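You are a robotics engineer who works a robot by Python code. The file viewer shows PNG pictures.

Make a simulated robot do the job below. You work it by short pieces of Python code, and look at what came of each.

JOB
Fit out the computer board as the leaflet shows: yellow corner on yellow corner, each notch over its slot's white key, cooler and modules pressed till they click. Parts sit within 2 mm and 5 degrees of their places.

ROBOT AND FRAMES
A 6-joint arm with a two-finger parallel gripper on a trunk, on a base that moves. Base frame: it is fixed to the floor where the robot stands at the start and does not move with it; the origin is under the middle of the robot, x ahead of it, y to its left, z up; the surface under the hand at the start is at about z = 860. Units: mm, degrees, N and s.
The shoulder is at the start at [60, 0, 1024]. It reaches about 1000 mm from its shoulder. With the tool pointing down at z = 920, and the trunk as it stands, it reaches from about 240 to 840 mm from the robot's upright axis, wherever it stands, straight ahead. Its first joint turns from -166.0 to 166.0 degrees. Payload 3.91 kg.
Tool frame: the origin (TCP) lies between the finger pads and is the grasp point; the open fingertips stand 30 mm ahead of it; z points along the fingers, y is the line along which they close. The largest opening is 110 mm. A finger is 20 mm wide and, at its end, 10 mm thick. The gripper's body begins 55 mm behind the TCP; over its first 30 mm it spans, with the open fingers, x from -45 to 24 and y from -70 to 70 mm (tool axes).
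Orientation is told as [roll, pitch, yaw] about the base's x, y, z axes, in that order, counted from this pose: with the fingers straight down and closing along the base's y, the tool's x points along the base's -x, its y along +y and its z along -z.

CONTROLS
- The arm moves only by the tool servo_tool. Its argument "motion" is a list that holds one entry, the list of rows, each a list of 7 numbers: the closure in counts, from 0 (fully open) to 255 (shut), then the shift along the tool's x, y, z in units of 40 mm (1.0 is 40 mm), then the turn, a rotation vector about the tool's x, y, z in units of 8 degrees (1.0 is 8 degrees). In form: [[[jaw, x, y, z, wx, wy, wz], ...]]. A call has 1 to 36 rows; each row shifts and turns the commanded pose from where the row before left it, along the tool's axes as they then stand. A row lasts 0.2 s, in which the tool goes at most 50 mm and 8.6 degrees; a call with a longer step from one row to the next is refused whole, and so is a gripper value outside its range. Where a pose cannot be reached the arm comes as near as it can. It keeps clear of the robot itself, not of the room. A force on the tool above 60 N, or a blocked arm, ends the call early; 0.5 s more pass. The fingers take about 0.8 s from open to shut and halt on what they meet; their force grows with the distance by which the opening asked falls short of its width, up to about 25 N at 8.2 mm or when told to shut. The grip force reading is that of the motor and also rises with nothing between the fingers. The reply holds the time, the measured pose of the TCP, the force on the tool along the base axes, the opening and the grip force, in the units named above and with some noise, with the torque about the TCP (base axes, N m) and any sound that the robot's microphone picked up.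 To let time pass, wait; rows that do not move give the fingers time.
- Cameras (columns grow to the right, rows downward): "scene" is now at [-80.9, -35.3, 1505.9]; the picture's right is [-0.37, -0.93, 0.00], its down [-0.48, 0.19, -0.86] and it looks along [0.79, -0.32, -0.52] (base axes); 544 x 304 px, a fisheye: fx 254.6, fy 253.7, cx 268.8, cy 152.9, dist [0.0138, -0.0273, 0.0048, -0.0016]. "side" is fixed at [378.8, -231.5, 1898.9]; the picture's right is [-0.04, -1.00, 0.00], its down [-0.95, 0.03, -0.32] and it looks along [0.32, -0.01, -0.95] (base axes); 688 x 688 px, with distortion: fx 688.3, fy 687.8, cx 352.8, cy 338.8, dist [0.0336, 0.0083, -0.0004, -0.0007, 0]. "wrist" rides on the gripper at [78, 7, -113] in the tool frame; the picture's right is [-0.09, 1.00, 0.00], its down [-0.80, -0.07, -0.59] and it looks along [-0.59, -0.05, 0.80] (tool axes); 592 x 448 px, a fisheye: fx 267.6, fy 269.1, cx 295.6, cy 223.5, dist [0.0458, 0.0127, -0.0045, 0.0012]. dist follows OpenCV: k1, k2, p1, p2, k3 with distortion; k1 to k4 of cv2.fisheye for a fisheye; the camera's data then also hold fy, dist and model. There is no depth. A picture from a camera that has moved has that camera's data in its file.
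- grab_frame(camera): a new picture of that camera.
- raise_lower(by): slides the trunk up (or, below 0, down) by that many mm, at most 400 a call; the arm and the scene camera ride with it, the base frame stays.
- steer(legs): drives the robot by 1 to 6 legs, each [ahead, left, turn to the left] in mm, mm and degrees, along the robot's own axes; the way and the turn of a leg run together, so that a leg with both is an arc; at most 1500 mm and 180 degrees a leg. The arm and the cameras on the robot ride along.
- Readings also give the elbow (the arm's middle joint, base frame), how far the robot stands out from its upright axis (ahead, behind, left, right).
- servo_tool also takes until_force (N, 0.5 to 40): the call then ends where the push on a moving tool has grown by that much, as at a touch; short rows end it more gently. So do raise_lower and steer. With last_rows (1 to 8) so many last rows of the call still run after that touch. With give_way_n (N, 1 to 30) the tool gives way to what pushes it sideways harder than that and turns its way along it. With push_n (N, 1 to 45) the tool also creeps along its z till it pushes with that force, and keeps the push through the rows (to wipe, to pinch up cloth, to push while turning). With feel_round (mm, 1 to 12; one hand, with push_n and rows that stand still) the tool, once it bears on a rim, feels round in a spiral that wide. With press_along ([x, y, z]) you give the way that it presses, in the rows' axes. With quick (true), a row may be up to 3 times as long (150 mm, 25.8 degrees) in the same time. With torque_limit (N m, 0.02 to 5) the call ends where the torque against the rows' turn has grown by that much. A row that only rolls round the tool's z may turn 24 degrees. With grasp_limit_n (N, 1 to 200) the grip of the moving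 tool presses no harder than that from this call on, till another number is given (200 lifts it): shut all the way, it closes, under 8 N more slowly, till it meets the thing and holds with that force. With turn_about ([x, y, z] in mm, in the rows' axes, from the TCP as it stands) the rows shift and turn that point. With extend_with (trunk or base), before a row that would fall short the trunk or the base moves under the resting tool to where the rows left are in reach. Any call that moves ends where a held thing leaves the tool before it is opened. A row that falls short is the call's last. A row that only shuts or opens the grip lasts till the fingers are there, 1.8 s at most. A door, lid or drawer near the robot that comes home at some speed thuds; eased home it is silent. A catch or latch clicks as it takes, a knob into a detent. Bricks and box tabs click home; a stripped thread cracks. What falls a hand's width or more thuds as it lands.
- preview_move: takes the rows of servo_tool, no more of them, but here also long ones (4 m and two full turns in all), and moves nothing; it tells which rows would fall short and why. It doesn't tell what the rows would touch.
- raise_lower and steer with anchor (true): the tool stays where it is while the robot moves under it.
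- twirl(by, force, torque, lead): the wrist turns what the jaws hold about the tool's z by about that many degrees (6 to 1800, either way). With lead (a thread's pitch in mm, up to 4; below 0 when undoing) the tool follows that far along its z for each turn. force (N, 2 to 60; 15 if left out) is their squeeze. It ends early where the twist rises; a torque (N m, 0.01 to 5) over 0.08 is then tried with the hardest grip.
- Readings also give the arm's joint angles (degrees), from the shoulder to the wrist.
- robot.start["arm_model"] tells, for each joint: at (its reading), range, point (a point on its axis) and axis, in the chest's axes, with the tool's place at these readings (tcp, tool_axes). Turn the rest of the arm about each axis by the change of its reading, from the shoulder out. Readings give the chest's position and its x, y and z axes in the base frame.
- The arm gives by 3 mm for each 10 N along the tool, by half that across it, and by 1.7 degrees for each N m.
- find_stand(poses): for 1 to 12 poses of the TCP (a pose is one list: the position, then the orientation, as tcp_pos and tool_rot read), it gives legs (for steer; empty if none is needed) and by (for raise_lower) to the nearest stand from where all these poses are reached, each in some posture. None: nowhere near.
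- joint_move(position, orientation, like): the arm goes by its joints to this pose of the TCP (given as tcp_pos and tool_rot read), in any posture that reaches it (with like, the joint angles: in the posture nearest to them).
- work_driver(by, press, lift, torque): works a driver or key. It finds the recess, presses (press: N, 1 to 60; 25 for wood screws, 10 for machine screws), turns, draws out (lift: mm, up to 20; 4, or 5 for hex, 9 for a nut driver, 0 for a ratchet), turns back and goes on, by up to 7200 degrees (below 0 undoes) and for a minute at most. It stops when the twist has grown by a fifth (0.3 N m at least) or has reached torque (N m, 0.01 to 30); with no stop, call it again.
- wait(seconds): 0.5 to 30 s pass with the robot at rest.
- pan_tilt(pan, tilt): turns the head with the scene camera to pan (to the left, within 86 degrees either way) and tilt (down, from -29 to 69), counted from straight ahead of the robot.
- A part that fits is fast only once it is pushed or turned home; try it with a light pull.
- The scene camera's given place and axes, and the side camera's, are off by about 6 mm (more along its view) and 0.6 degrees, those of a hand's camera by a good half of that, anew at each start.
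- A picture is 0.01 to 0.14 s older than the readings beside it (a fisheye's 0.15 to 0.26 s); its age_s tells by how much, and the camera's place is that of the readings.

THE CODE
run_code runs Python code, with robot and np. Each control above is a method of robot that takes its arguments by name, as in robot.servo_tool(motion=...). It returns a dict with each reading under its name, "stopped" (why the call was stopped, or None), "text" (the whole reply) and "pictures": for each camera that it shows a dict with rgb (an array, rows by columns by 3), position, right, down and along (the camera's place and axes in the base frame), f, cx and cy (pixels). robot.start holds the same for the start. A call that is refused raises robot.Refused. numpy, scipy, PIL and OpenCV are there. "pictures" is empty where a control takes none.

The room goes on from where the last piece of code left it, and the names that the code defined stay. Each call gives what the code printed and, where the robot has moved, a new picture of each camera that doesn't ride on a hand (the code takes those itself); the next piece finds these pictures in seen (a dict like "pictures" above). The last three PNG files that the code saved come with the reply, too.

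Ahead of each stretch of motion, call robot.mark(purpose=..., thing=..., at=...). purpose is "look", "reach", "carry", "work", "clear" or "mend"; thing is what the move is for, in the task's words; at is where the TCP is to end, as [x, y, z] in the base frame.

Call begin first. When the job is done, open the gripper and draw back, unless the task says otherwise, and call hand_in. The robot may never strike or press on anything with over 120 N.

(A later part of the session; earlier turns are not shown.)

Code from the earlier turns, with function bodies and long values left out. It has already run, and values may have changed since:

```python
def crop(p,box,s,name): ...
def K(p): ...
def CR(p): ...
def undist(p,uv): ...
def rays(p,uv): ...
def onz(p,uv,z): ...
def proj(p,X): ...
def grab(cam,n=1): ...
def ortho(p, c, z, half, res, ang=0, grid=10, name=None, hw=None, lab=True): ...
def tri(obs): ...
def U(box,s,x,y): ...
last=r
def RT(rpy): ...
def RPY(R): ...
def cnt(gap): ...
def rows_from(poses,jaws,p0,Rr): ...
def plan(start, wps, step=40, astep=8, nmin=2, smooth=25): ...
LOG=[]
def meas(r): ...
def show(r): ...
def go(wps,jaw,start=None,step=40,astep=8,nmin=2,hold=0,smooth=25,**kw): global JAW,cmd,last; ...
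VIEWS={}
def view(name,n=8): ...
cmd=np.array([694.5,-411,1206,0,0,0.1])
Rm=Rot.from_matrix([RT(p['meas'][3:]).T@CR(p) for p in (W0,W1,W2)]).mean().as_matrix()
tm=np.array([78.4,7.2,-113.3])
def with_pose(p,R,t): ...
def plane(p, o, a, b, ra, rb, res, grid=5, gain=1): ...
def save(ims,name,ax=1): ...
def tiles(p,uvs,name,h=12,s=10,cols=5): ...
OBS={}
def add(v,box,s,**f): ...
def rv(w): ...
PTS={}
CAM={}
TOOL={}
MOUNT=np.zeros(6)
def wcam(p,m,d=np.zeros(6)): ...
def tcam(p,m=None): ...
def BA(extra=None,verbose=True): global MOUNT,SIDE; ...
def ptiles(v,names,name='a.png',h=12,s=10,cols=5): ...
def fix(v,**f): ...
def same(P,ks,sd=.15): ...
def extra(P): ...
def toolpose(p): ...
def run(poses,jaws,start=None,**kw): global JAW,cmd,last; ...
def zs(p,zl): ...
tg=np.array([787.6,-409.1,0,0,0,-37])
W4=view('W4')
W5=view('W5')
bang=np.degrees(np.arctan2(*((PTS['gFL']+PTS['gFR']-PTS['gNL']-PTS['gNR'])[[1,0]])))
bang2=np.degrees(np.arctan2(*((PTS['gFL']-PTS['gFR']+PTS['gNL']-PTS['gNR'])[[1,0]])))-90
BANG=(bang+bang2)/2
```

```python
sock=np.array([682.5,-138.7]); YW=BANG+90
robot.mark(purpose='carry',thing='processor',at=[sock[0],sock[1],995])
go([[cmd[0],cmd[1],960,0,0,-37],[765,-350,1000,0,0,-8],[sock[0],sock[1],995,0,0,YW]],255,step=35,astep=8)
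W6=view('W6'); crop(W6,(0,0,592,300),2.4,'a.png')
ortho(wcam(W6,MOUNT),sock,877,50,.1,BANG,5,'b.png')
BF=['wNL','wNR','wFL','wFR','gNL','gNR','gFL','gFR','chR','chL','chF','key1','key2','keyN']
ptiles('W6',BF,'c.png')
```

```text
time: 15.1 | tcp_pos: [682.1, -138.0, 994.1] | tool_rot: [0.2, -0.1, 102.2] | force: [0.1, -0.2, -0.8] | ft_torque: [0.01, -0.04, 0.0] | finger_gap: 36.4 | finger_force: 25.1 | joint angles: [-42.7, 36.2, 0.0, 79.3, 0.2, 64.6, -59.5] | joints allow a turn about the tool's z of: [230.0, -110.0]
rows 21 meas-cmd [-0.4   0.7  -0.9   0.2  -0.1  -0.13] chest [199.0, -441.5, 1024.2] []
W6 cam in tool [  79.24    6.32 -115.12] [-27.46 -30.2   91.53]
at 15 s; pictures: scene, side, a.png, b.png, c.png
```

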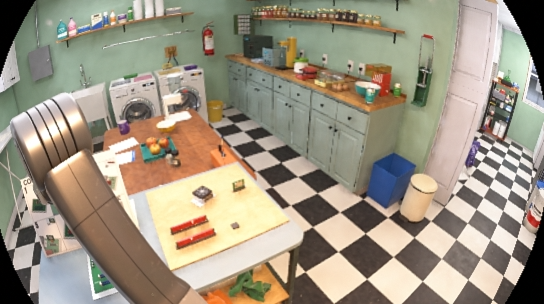

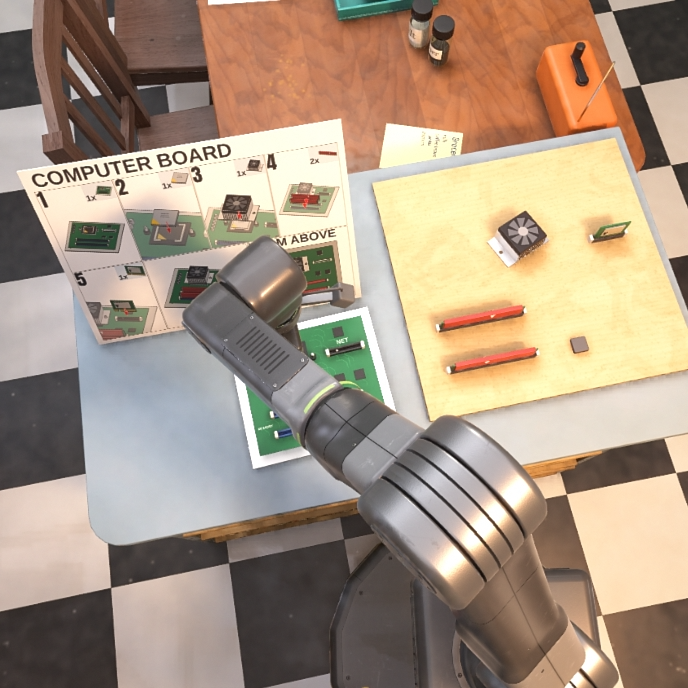

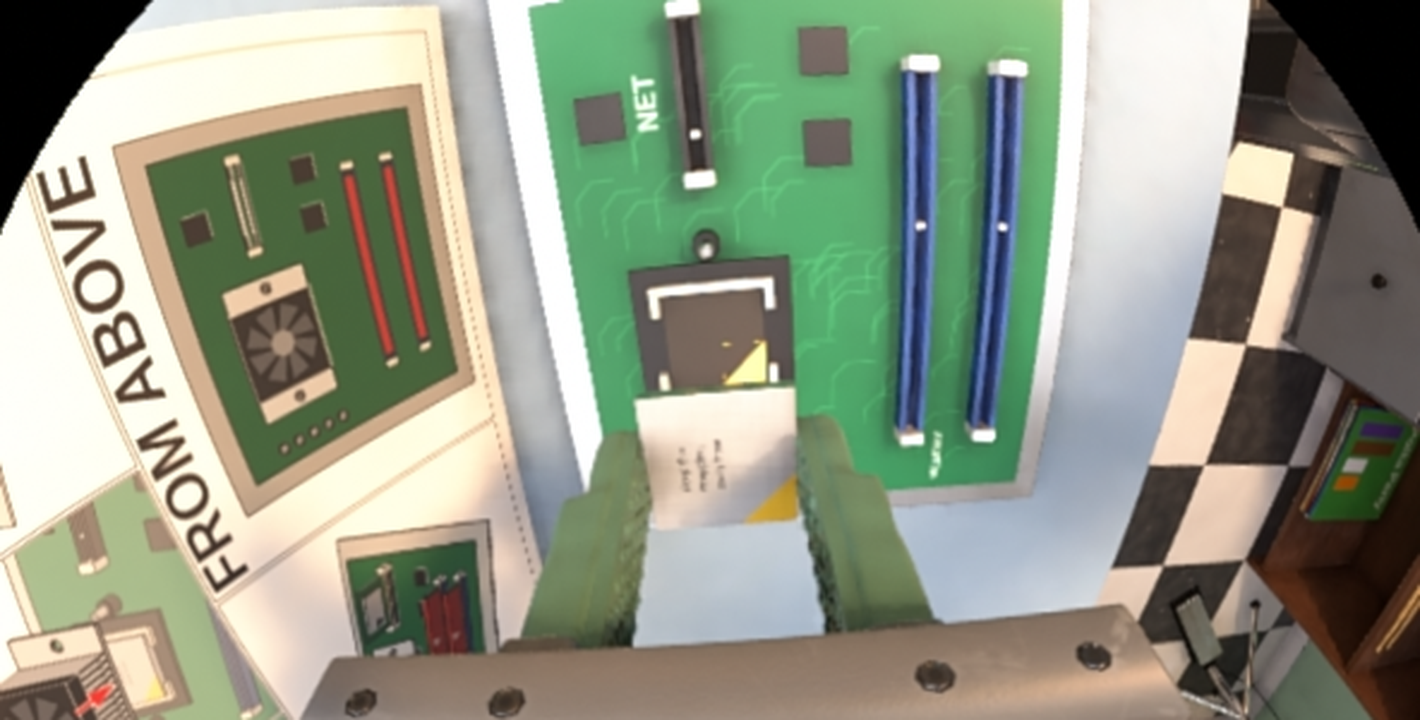

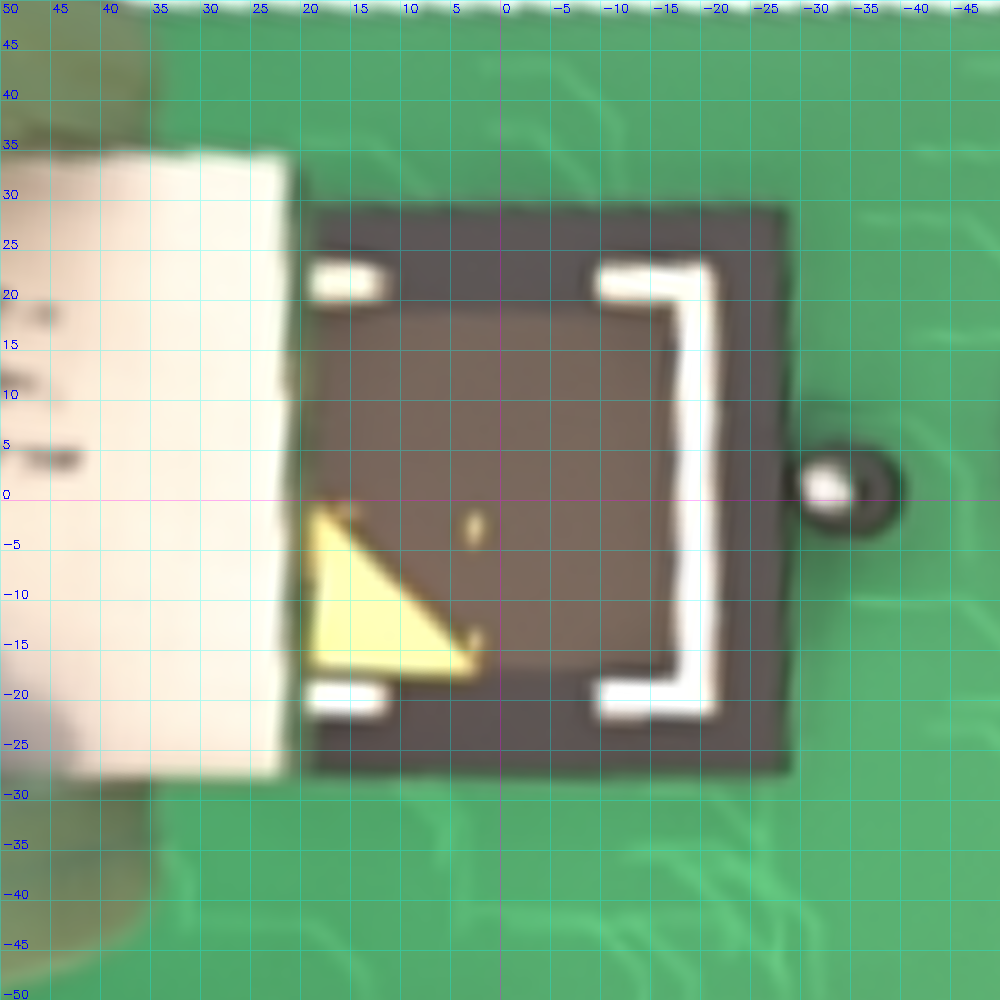

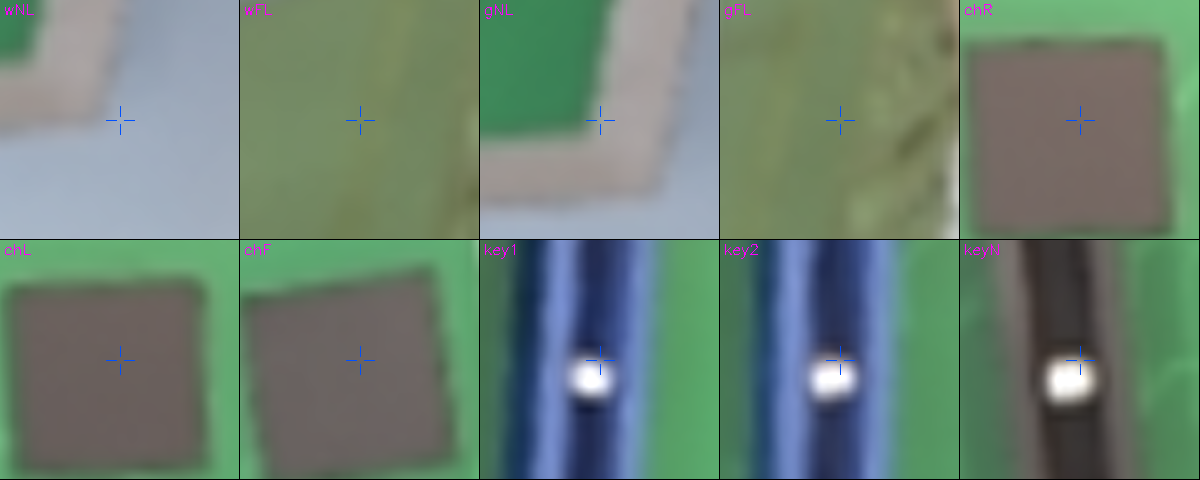

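```python
fix('W6',wNL=(102,123),gNL=(588,133),chR=(1069,137),chL=(108,377),chF=(350,377),key1=(592,379),key2=(833,379),keyN=(1071,380))
def bw(c,a,u,v,z):
    a=np.radians(a); return np.array([c[0]+u*np.cos(a)-v*np.sin(a),c[1]+u*np.sin(a)+v*np.cos(a),z])
def addo(vn,cam,c,z,a,**f):
    for k,(u,v) in f.items(): OBS.setdefault(vn,{})[k]=proj(cam,bw(c,a,u,v,z))[0]
addo('W6',wcam(W6,MOUNT),sock,877,BANG,plFR=(29.4,-29),plNR=(-27.5,-29.1),rimFR=(21.8,-19.6),rimNR=(-19.8,-19.8),pinR=(1.2,-32.6))
addo('S',CAM['S'],(682,-138),876,BANG,plFR=(28.5,-30),plNR=(-29.5,-29.8),plFL=(28.5,28),plNL=(-29.3,28),rimFR=(21,-21.7),rimNR=(-20.4,-21.6),rimFL=(21,19.7),rimNL=(-20.3,19.7),pinR=(4.2,-36.8),pinL=(3.8,35.5))
addo('W1',CAM['W1'],(682,-138),876,BANG,plFL=(28.5,27),plNR=(-29,-31.5),rimFR=(21.2,-21.6),rimNR=(-20.1,-21.7),rimFL=(21.2,20),rimNL=(-20.1,19.9),pinR=(3.5,-31),pinL=(4,43.3))
def extra(P): return same(P,['cpuN','cpuL','cpuR','cpuY'])+same(P,['gFL','gFR','gNL','gNR'])+same(P,['wFL','wFR','wNL','wNR'])+same(P,['shFL','shNL'])+same(P,['chL','chR','chF'])+same(P,['key1','key2'])+same(P,['flF','flN','hole'])+same(P,['rimFR','rimNR','rimFL','rimNL'])+same(P,['plFR','plNR','plFL','plNL'])+same(P,['pinL','pinR'])+same(P,['c1L','c1R','c2L','c2R'])+same(P,['cNL','cNR'])
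OBS['W4']={}
t4=tcam(W4)
for k,(y,x) in dict(cpuN=(-18.8,18.8),cpuL=(18,18.7),cpuR=(-18.5,-17.7),cpuY=(17.9,-17.8)).items(): OBS['W4'][k]=proj(t4,(x,y,25.5))[0]
BA(extra,verbose=('pl','rim','pin','cpu','sh','g','key'))
sc=np.mean([PTS[k] for k in('rimFR','rimNR','rimFL','rimNL')],0); print(sc)
save(plane(tcam(W6),(0,0,26.5),(0,1,0),(1,0,0),(-30,30),(30,-25),.06),'a.png')
ortho(CAM['W6'],(640,-175),881,90,.16,BANG,10,'b.png',hw=100)
```

```text
cost 114.3555182146209 179 mount [ 0.57 -2.31  3.7   0.02 -0.14  0.27] sd [0.4  0.31 0.46 0.08 0.1  0.1 ] side [ 0.77  2.28 -3.15  0.2   0.13  0.27]
W1 d [ 0.29  0.12  0.42  0.04 -0.06 -0.05] tool [ 694.54 -410.8  1206.34    0.04   -0.01    0.  ]
W2 d [-0.07  0.35 -0.17  0.02 -0.01 -0.03] tool [ 789.55 -416.39  989.84   -0.19    0.01  -37.95]
W0 d [-0.45  0.33 -0.15 -0.02  0.02  0.06] tool [ 497.07   32.8  1206.17    0.01    0.06    0.13]
W3 d [ 0.11 -0.13 -0.34 -0.02  0.06  0.01] tool [ 785.58 -408.31  922.55    0.15    0.33  -37.1 ]
W6 d [-0.15 -0.53  0.05 -0.01  0.02  0.02] tool [ 682.54 -138.89  995.02    0.17   -0.04  102.22]
W4 d [-0.13  0.14  0.12 -0.   -0.    0.  ] tool [ 786.89 -408.17  898.99    0.14    0.33  -37.09]
 bad W1 [('shFL', array([-0.4,  0.8]))]
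 bad S [('shNL', array([0.1, 0.9]))]
 bad W0 [('shNL', array([-0.4,  1. ]))]
 bad W3 [('shFL', array([-1. , -0.2]))]
cpuL [ 783.66 -382.65  871.24] [0.49 0.35 1.16]
cpuN [ 760.94 -412.35  871.24] [0.41 0.44 1.16]
cpuR [ 790.82 -434.76  871.22] [0.53 0.54 1.16]
cpuY [ 813.43 -405.16  871.21] [0.63 0.43 1.16]
gFL [714.99 -55.55 871.82] [0.71 0.7  1.05]
gFR [ 757.48 -250.1   871.82] [0.61 0.53 1.05]
gNL [540.14 -92.95 871.82] [0.63 0.64 1.04]
gNR [ 582.69 -287.46  871.81] [0.5  0.52 1.05]
key1 [ 587.29 -198.85  879.07] [0.49 0.47 1.01]
key2 [ 617.73 -192.47  879.05] [0.46 0.46 1.01]
keyN [ 698.32 -210.7   878.31] [0.45 0.43 1.66]
pinL [ 675.19 -103.1   888.23] [0.67 0.76 1.43]
pinR [ 690.47 -173.34  888.22] [0.46 0.52 1.42]
plFL [ 705.17 -103.35  873.27] [0.69 0.75 1.36]
plFR [ 717.51 -160.62  873.26] [0.53 0.55 1.36]
plNR [ 660.84 -172.93  873.26] [0.46 0.51 1.36]
rimFL [ 698.74 -113.56  876.32] [0.66 0.71 1.28]
rimFR [ 707.66 -153.92  876.31] [0.5  0.55 1.28]
rimNL [ 658.35 -122.34  876.32] [0.63 0.69 1.28]
rimNR [ 666.97 -162.87  876.31] [0.47 0.53 1.27]
shFL [1000.12 -277.87  866.3 ] [1.22 0.66 1.2 ]
shNL [ 585.61 -348.34  866.24] [0.55 0.55 1.2 ]
[ 682.93 -138.17  876.31]
at 15 s; pictures: a.png, b.png
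```

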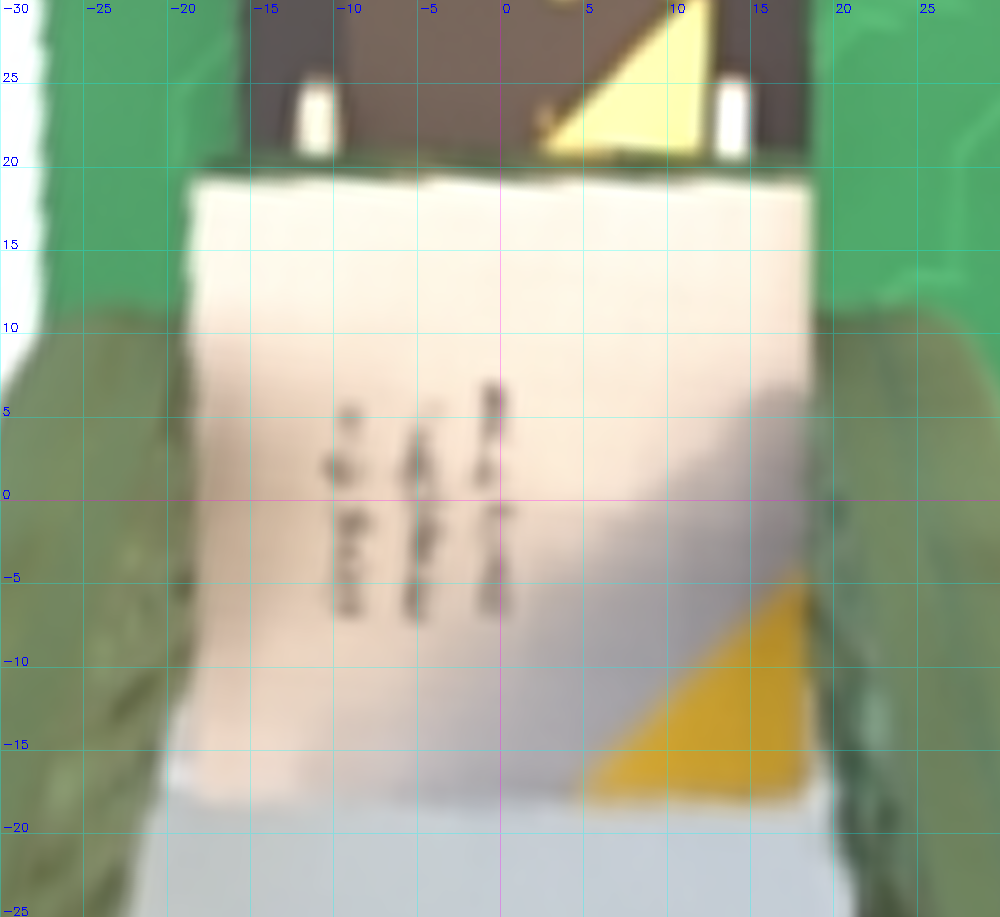

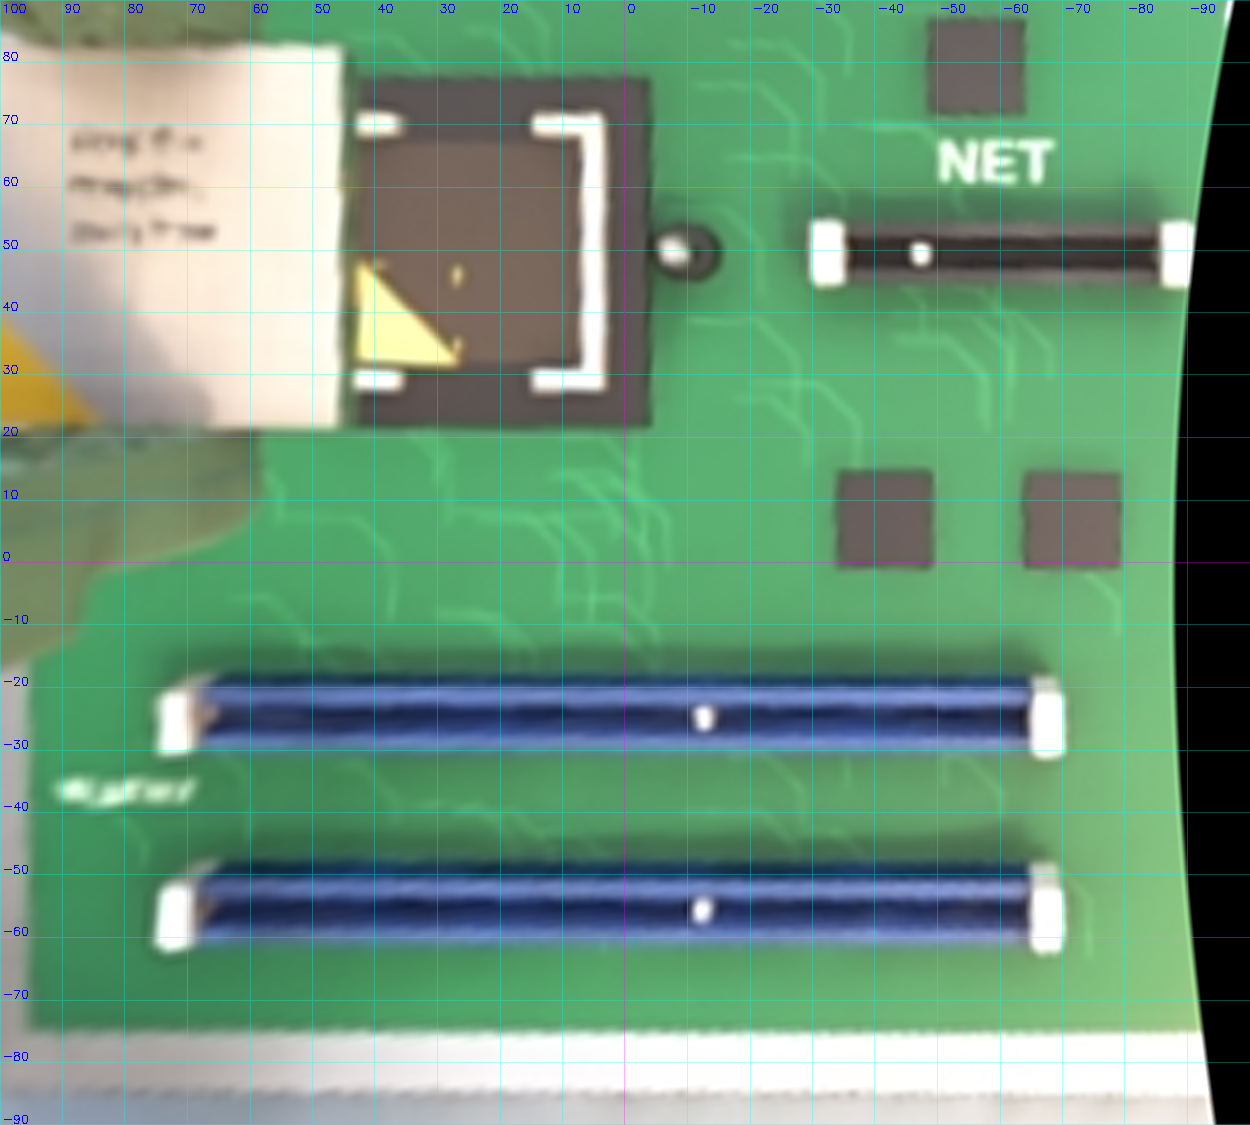

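```python
addo('W6',CAM['W6'],(640,-175),881,BANG,c2R=(-26,-67.8),c1R=(-57.3,-67.8),c2L=(-25.8,72),c1L=(-57,72.2),cNL=(49.4,-32.4))
robot.mark(purpose='carry',thing='processor',at=[682.8,-137.8,904])
go([[682.8,-137.8,913,0,0,YW]],255,step=25)
W7=view('W7'); crop(W7,(0,0,592,300),2.4,'a.png')
ortho(wcam(W7,MOUNT),sc,876.3,50,.1,BANG,5,'b.png')
ptiles('W7',['wNL','gNL','chR','chL','chF','key1','key2','keyN','pinR','plFR','plNR','rimFR','rimNR','gFR','gNR'],'c.png',h=20,s=7)
```

```text
time: 16.7 | tcp_pos: [681.3, -137.1, 913.0] | tool_rot: [0.2, -0.1, 102.1] | force: [-0.7, 0.3, 0.1] | ft_torque: [0.02, 0.01, -0.02] | finger_gap: 36.4 | finger_force: 24.7 | joint angles: [-42.8, 43.1, 0.0, 83.2, 0.2, 53.7, -59.4] | joints allow a turn about the tool's z of: [230.0, -110.0]
rows 5 meas-cmd [-1.5   0.7   0.    0.2  -0.1  -0.23] chest [199.1, -441.4, 1024.2] []
W7 cam in tool [  78.72    5.35 -113.62] [-27.63 -30.19  91.57]
at 17 s; pictures: scene, side, a.png, b.png, c.png
```

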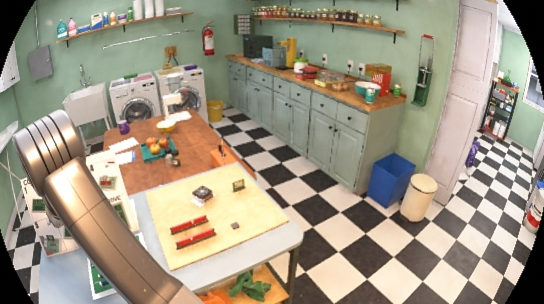

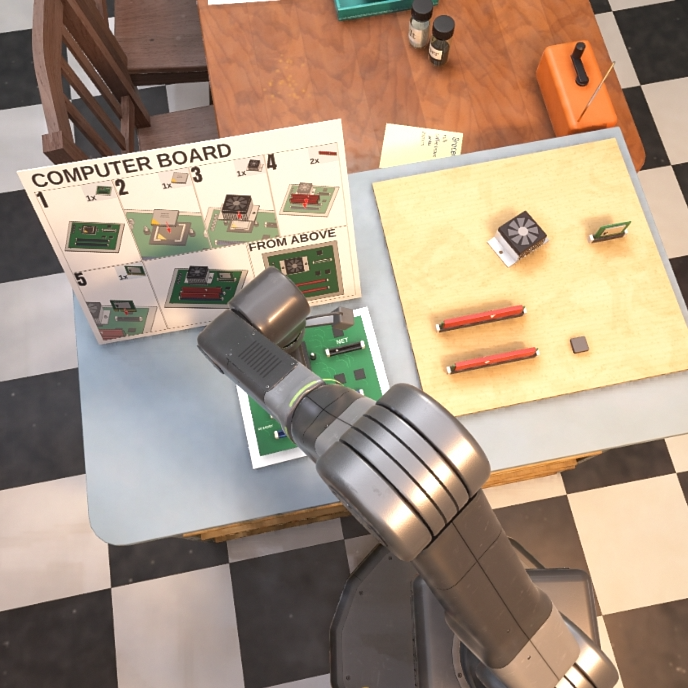

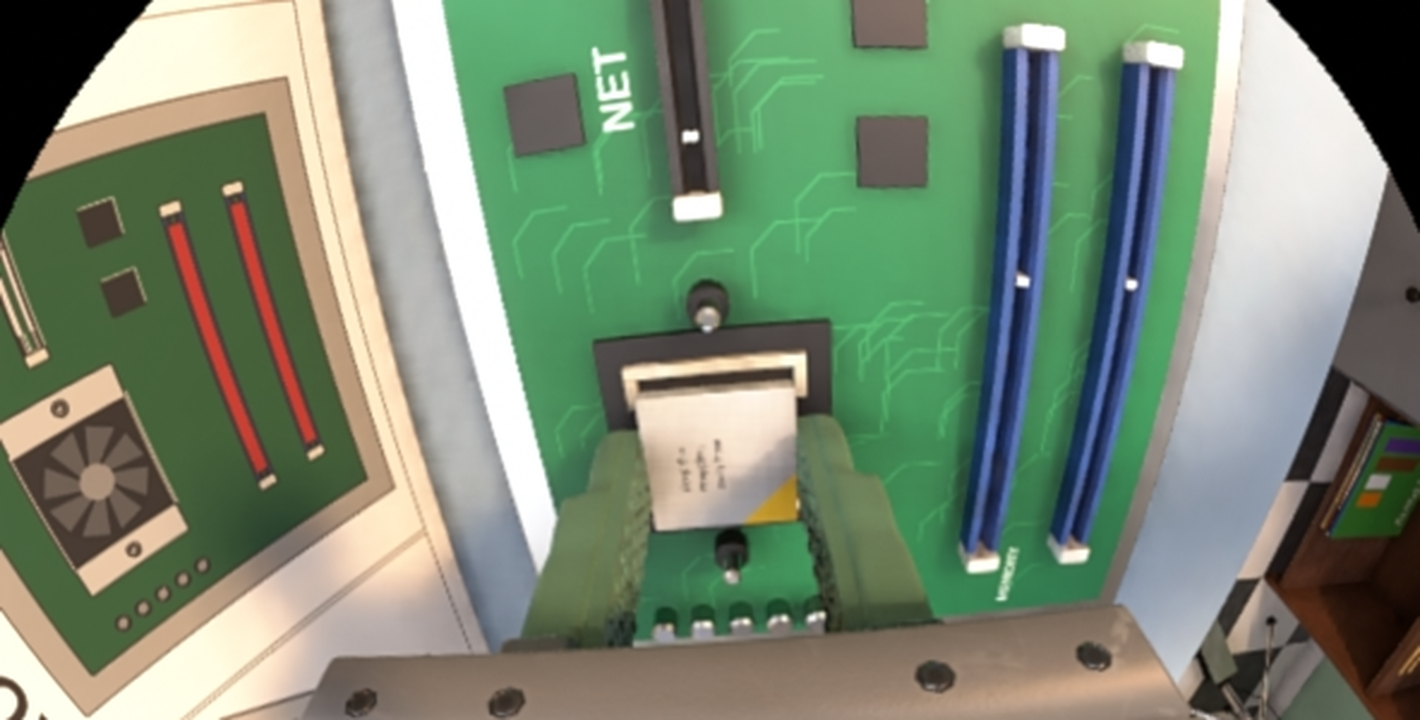

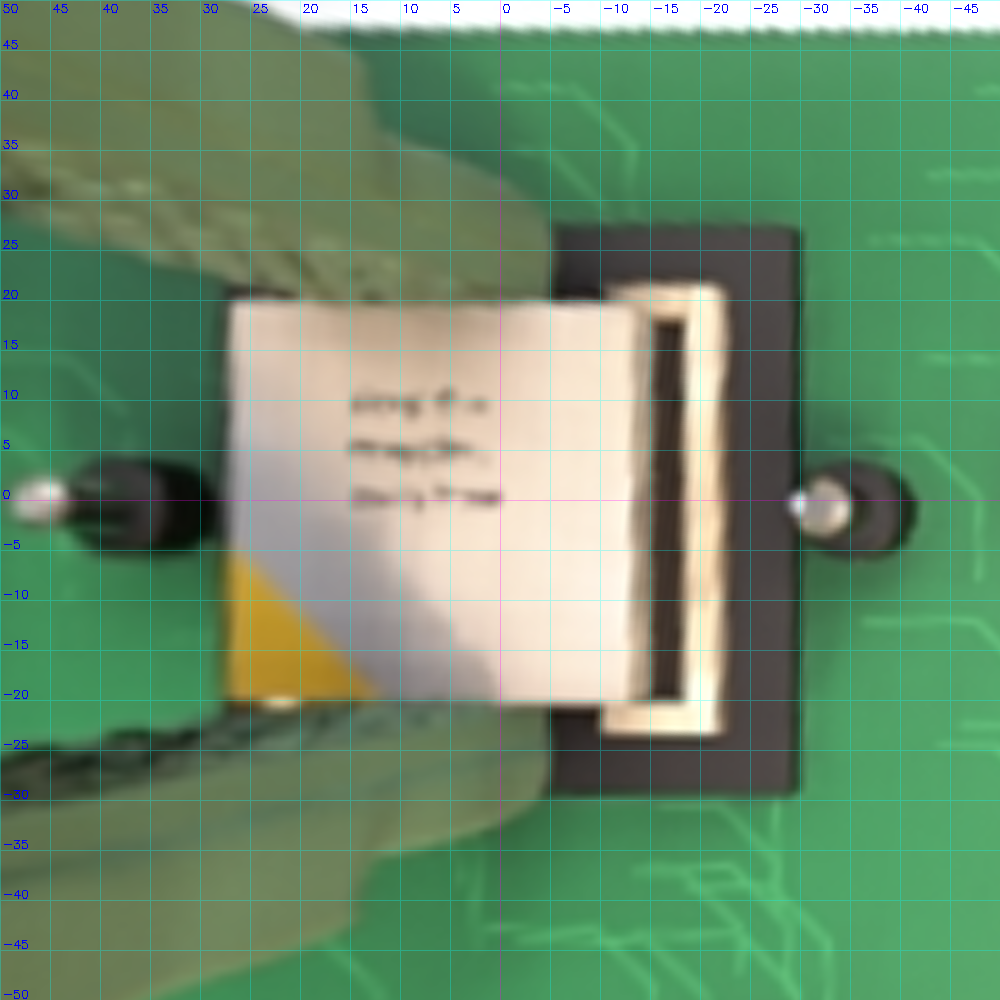

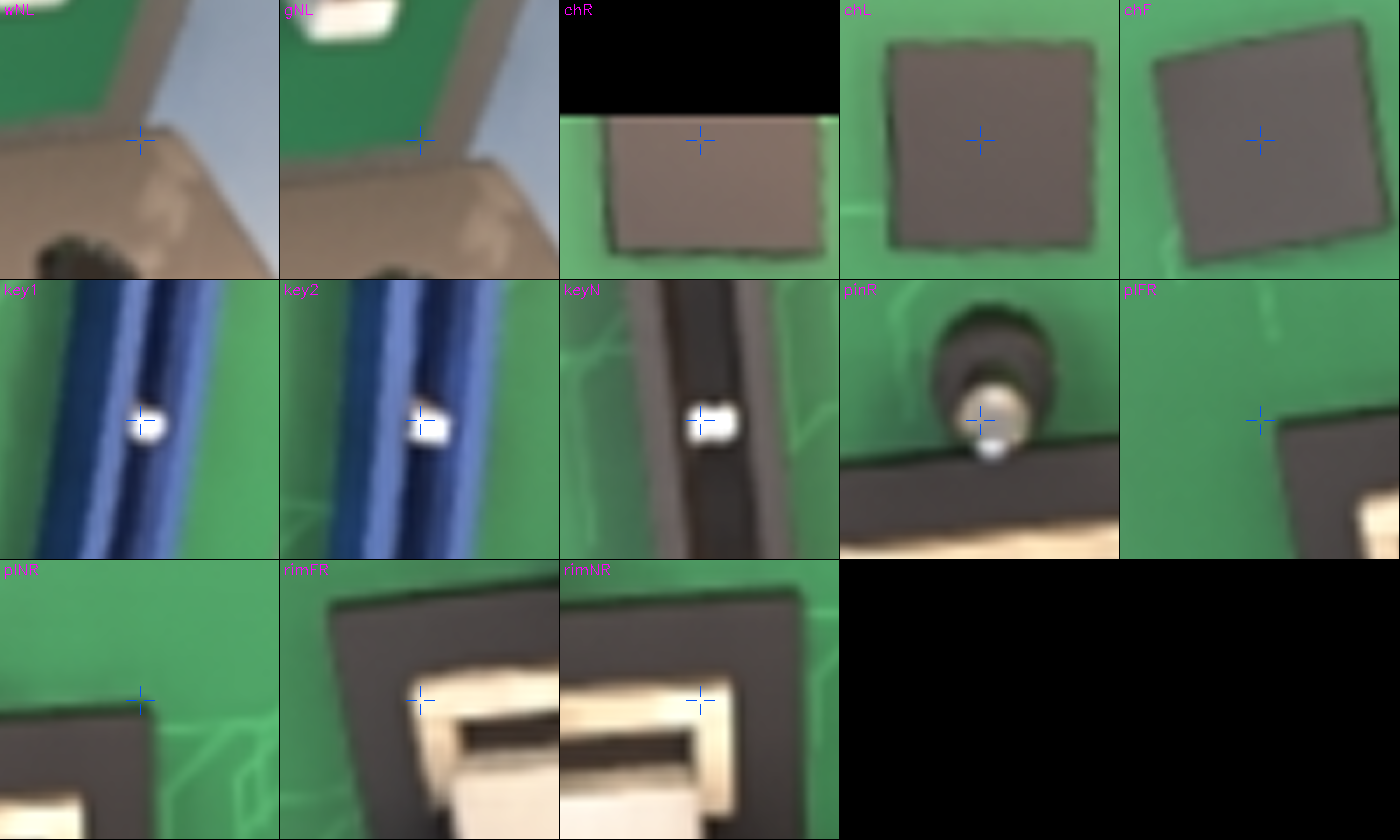

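```python
fix('W7',chL=(991,145),chF=(1272,143),key1=(146,426),key2=(430,427),keyN=(712,423),plFR=(1273,425),plNR=(154,706),rimFR=(436,704),rimNR=(713,706))
add('W7',(0,0),2.4,c2R=(1035,35),c1R=(1155,53),c2L=(983,565),c1L=(1072,554),cNL=(698,209))
BA(extra,verbose=('pl','rim','pin','c1','c2','cN','g','key','ch'))
sc=np.mean([PTS[k] for k in('rimFR','rimNR','rimFL','rimNL')],0); print(sc)
def intool(v,X): T=TOOL[v]; return RT(T[3:]).T@(np.array(X)-T[:3])
print('socket in tool',intool('W7',sc),[intool('W7',PTS[k]) for k in('rimFR','rimNR','plFR','plNR')])
zz=intool('W7',sc)[2]
save([plane(tcam(W7),(0,0,zz),(0,1,0),(1,0,0),(-33,33),(33,5),.06,grid=2),plane(tcam(W7),(0,0,26.5),(0,1,0),(1,0,0),(-33,33),(33,5),.06,grid=2)],'a.png',0)
```

```text
cost 144.98746643277536 207 mount [ 0.52 -2.44  3.51  0.   -0.08  0.23] sd [0.37 0.29 0.44 0.08 0.09 0.1 ] side [ 0.72  2.41 -3.14  0.18  0.15  0.31]
W1 d [ 0.38  0.1   0.46  0.04 -0.07 -0.04] tool [ 694.63 -410.82 1206.38    0.04   -0.02    0.  ]
W2 d [-0.1   0.34 -0.19  0.02 -0.01 -0.03] tool [ 789.52 -416.4   989.81   -0.2     0.01  -37.95]
W0 d [-0.51  0.12 -0.09 -0.02  0.02  0.05] tool [ 497.01   32.59 1206.24   -0.      0.06    0.12]
W3 d [ 0.03 -0.09 -0.35 -0.02  0.06  0.01] tool [ 785.5  -408.28  922.53    0.15    0.33  -37.1 ]
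W6 d [-0.53 -0.42  0.1   0.03  0.04  0.04] tool [ 682.16 -138.79  995.07    0.18   -0.09  102.24]
W4 d [-0.21  0.18  0.09 -0.   -0.    0.  ] tool [ 786.8  -408.12  898.95    0.14    0.33  -37.09]
W7 d [ 0.49 -0.14 -0.05 -0.07 -0.02 -0.02] tool [ 682.67 -137.17  913.13    0.27   -0.08  102.05]
 bad W1 [('shFL', array([-0.4,  0.8]))]
 bad S [('shNL', array([0.1, 0.9]))]
 bad W0 [('shNL', array([-0.4,  1. ]))]
 bad W3 [('shFL', array([-1. , -0.2]))]
 bad W6 [('c1R', array([-0.9, -0.1])), ('c2L', array([0.2, 0.9]))]
c1L [ 565.48 -114.    876.  ] [1.05 0.88 1.49]
c1R [ 596.76 -254.24  875.96] [0.85 0.48 1.49]
c2L [ 596.3  -106.77  876.02] [0.86 0.96 1.49]
c2R [ 627.81 -247.65  875.97] [0.62 0.43 1.49]
cNL [ 694.77 -196.68  887.88] [0.34 1.01 7.69]
chF [ 730.26 -213.04  872.79] [0.38 0.34 0.95]
chL [ 653.76 -214.25  872.78] [0.34 0.33 0.94]
chR [ 660.25 -244.66  872.8 ] [0.36 0.36 0.95]
gFL [714.47 -55.57 872.08] [0.63 0.64 0.94]
gFR [ 757.1  -250.06  872.07] [0.56 0.51 0.94]
gNL [539.72 -93.07 872.08] [0.57 0.57 0.93]
gNR [ 582.4  -287.51  872.06] [0.46 0.48 0.93]
key1 [ 587.01 -198.85  879.26] [0.42 0.38 0.84]
key2 [ 617.33 -192.45  879.27] [0.38 0.36 0.85]
keyN [ 698.02 -210.76  878.51] [0.34 0.34 1.52]
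pinL [ 674.75 -103.12  888.43] [0.61 0.71 1.33]
pinR [ 690.12 -173.31  888.41] [0.39 0.47 1.33]
plFL [ 704.63 -103.46  873.8 ] [0.61 0.68 1.13]
plFR [ 716.97 -160.65  873.79] [0.4  0.47 1.13]
plNR [ 660.34 -173.    873.79] [0.37 0.42 1.12]
rimFL [ 698.25 -113.63  876.73] [0.59 0.65 1.08]
rimFR [ 707.   -154.01  876.72] [0.38 0.48 1.08]
rimNL [ 657.89 -122.42  876.73] [0.57 0.63 1.08]
rimNR [ 666.5  -162.9   876.73] [0.36 0.44 1.07]
[ 682.41 -138.24  876.73]
socket in tool [ 1.04  0.31 36.4 ] [array([ 21.6 , -20.45,  36.28]), array([21.83, 21.02, 36.47]), array([ 30.18, -28.82,  39.17]), array([30.43, 29.13, 39.44])]
at 17 s; pictures: a.png
```

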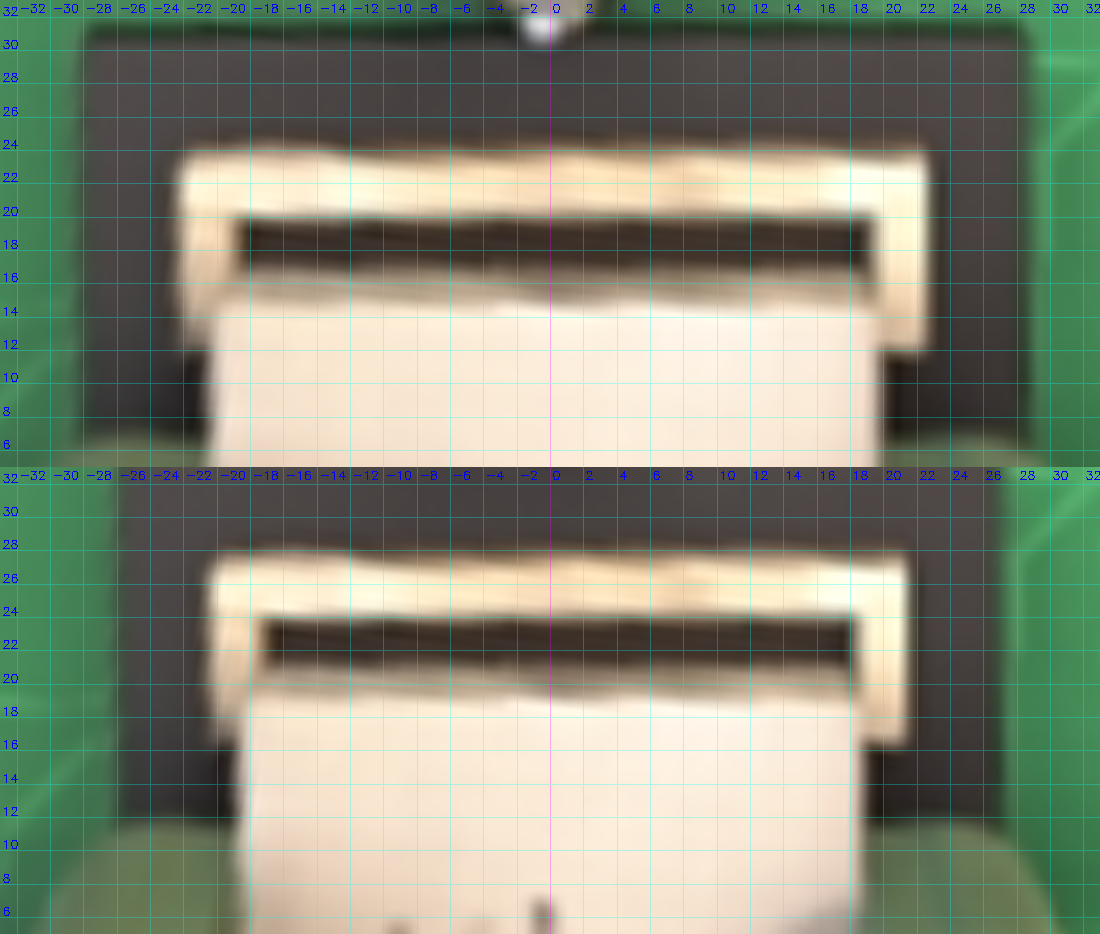

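```python
def tsh(p,dx=0,dy=0,dz=0):
    q=np.array(p,float); q[:3]+=RT(q[3:])@[dx,dy,dz]; return q
tg=tsh(cmd,.35,.25)
robot.mark(purpose='carry',thing='processor',at=[tg[0],tg[1],904])
run(zs(tg,[911,909.3,908]+list(np.arange(907,899.5,-1.))),255,until_force=3)
W8=view('W8'); print(toolpose(W8)[1])
save(plane(tcam(W8),(0,0,26.5),(0,1,0),(1,0,0),(-45,45),(45,-45),.09),'a.png')
ptiles('W8',['chL','chF','key1','key2','keyN','plFR','plNR','rimFR','rimNR','rimFL','rimNL'],'c.png',h=20,s=7)
```

```text
time: 17.9 | tcp_pos: [683.2, -137.0, 909.8] | tool_rot: [0.2, -0.1, 102.1] | force: [1.6, -0.2, -0.1] | ft_torque: [0.01, 0.03, 0.0] | finger_gap: 36.4 | finger_force: 25.0 | joint angles: [-42.8, 43.4, 0.0, 83.2, 0.2, 53.4, -59.4] | joints allow a turn about the tool's z of: [230.0, -110.0] | stopped in row 4: the force on the tool changed by as much as was asked; the commanded pose now lies on the row's line, as far along as the tool got
stopped: stopped in row 4: the force on the tool changed by as much as was asked; the commanded pose now lies on the row's line, as far along as the tool got rows 11 meas-cmd [ 0.57  1.2   0.    0.2  -0.1  -0.23]
W8 cam in tool [  78.52    6.74 -112.91] [-27.67 -30.13  91.5 ]
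[ 683.29 -137.    909.63]
at 18 s; pictures: scene, side, a.png, c.png
```

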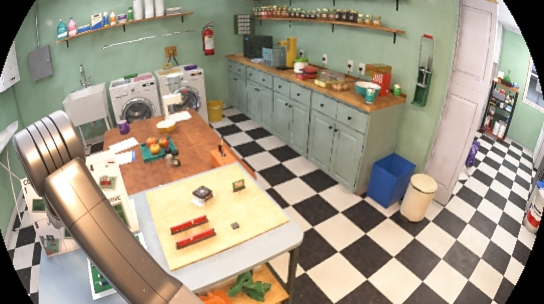

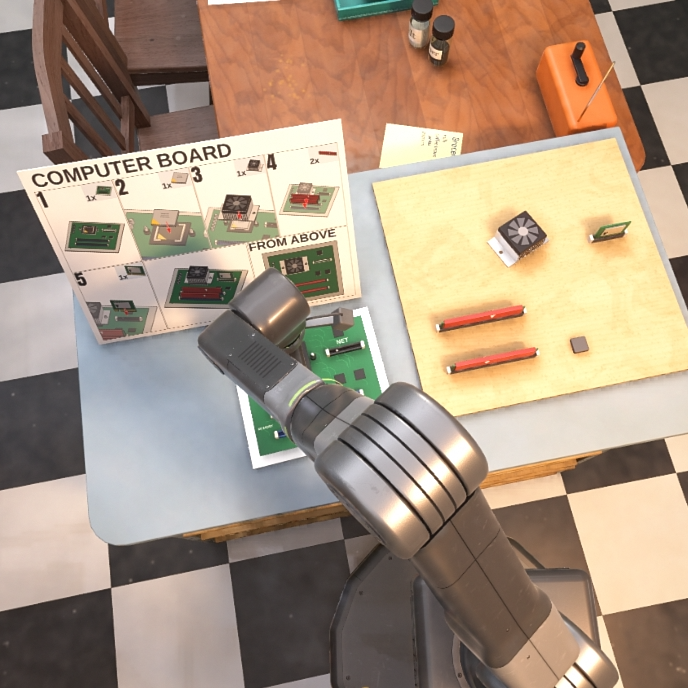

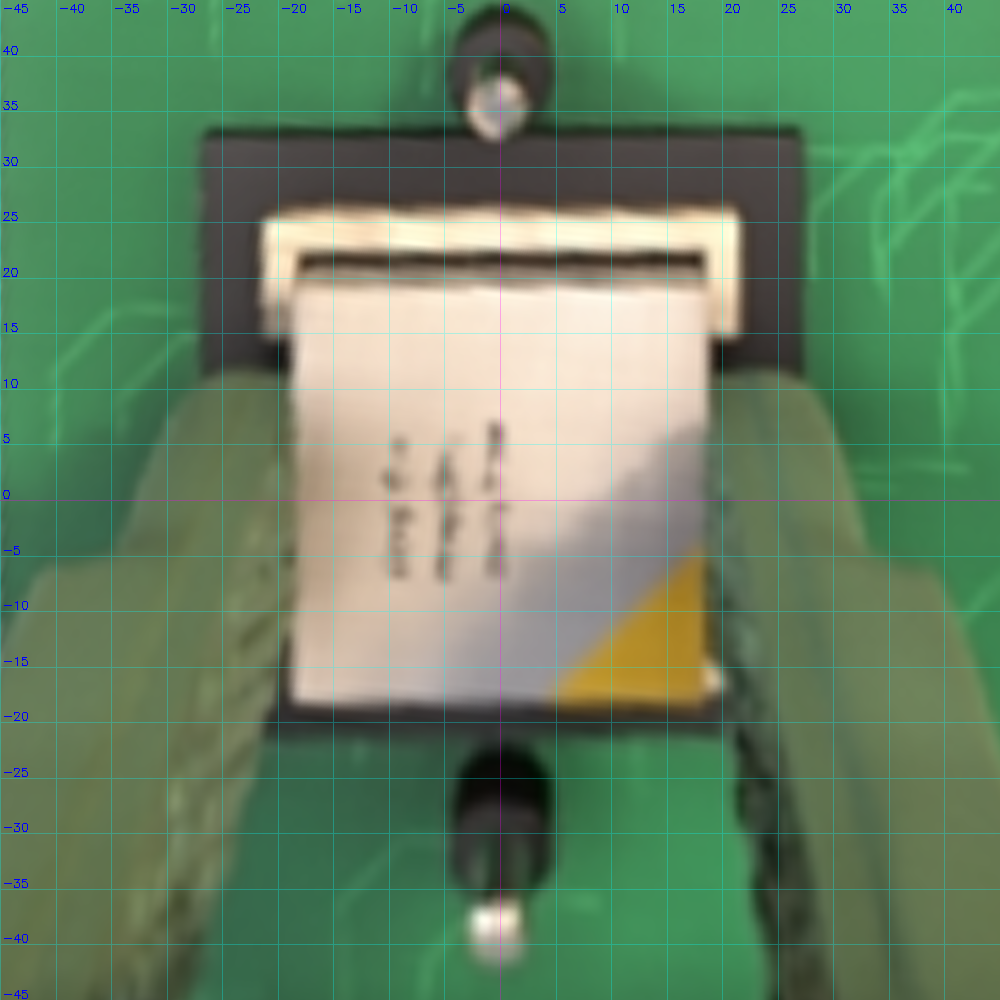

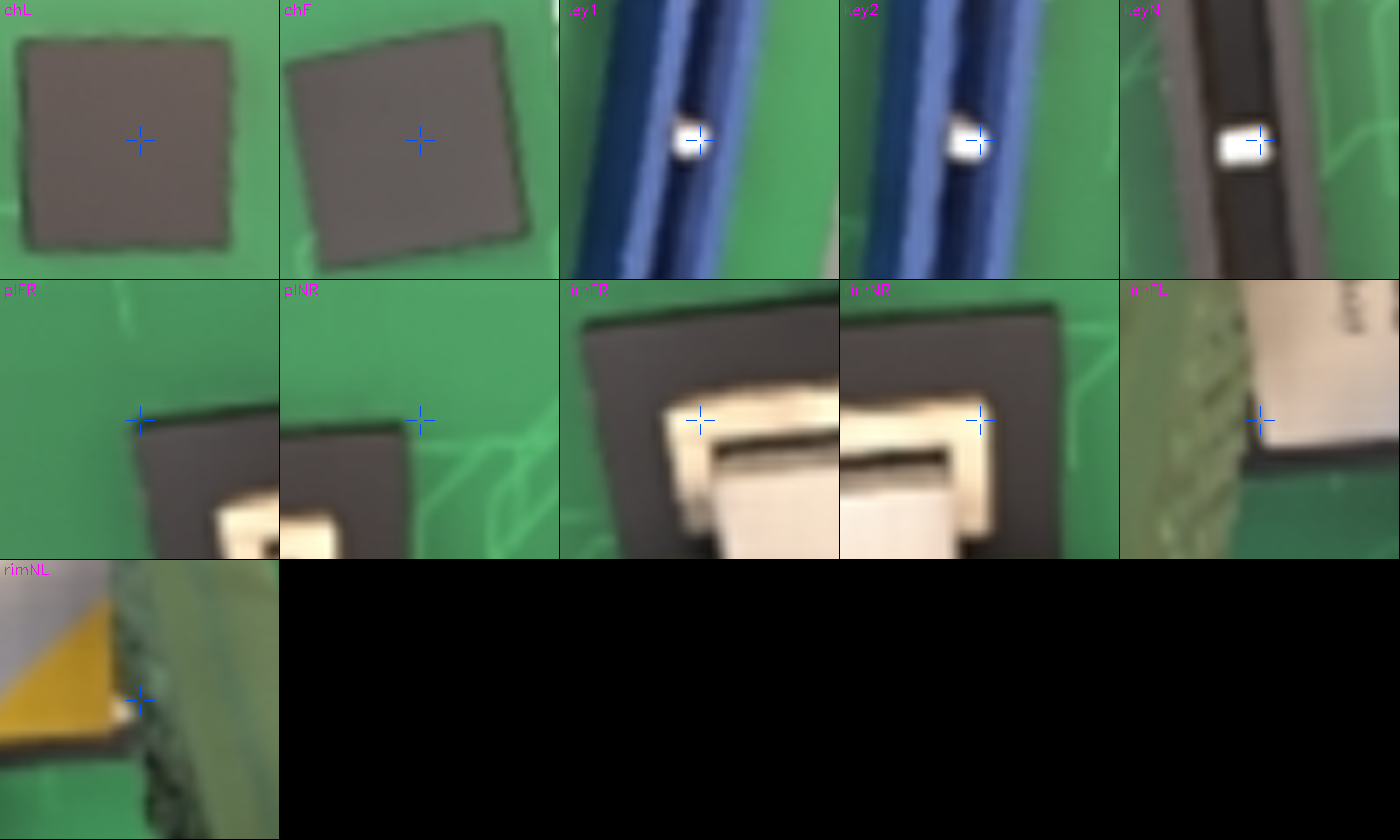

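```python
cmd[2]=909.5
tg=tsh(cmd,.85,0)
robot.mark(purpose='carry',thing='processor',at=[tg[0],tg[1],906])
run(zs(tg,[909.6,909.1]+list(np.arange(908.3,902,-.8))),255,until_force=3)
W9=view('W9'); print(toolpose(W9)[1])
save(plane(tcam(W9),(0,0,26.5),(0,1,0),(1,0,0),(-45,45),(45,-45),.09),'a.png')
```

```text
time: 20.1 | tcp_pos: [682.6, -136.7, 907.6] | tool_rot: [0.2, -0.1, 102.1] | force: [-0.1, -0.1, 0.4] | ft_torque: [0.03, 0.01, 0.0] | finger_gap: 36.4 | finger_force: 25.2 | joint angles: [-42.7, 43.6, 0.0, 83.4, 0.2, 53.0, -59.5] | joints allow a turn about the tool's z of: [230.0, -110.0] | stopped in row 9: the force on the tool changed by as much as was asked; the commanded pose now lies on the row's line, as far along as the tool got
stopped: stopped in row 9: the force on the tool changed by as much as was asked; the commanded pose now lies on the row's line, as far along as the tool got rows 10 meas-cmd [-0.21  2.33  0.    0.2  -0.1  -0.23]
W9 cam in tool [  78.97    5.61 -113.02] [-27.6  -30.17  91.49]
[ 683.36 -136.8   907.47]
at 20 s; pictures: scene, side, a.png
```

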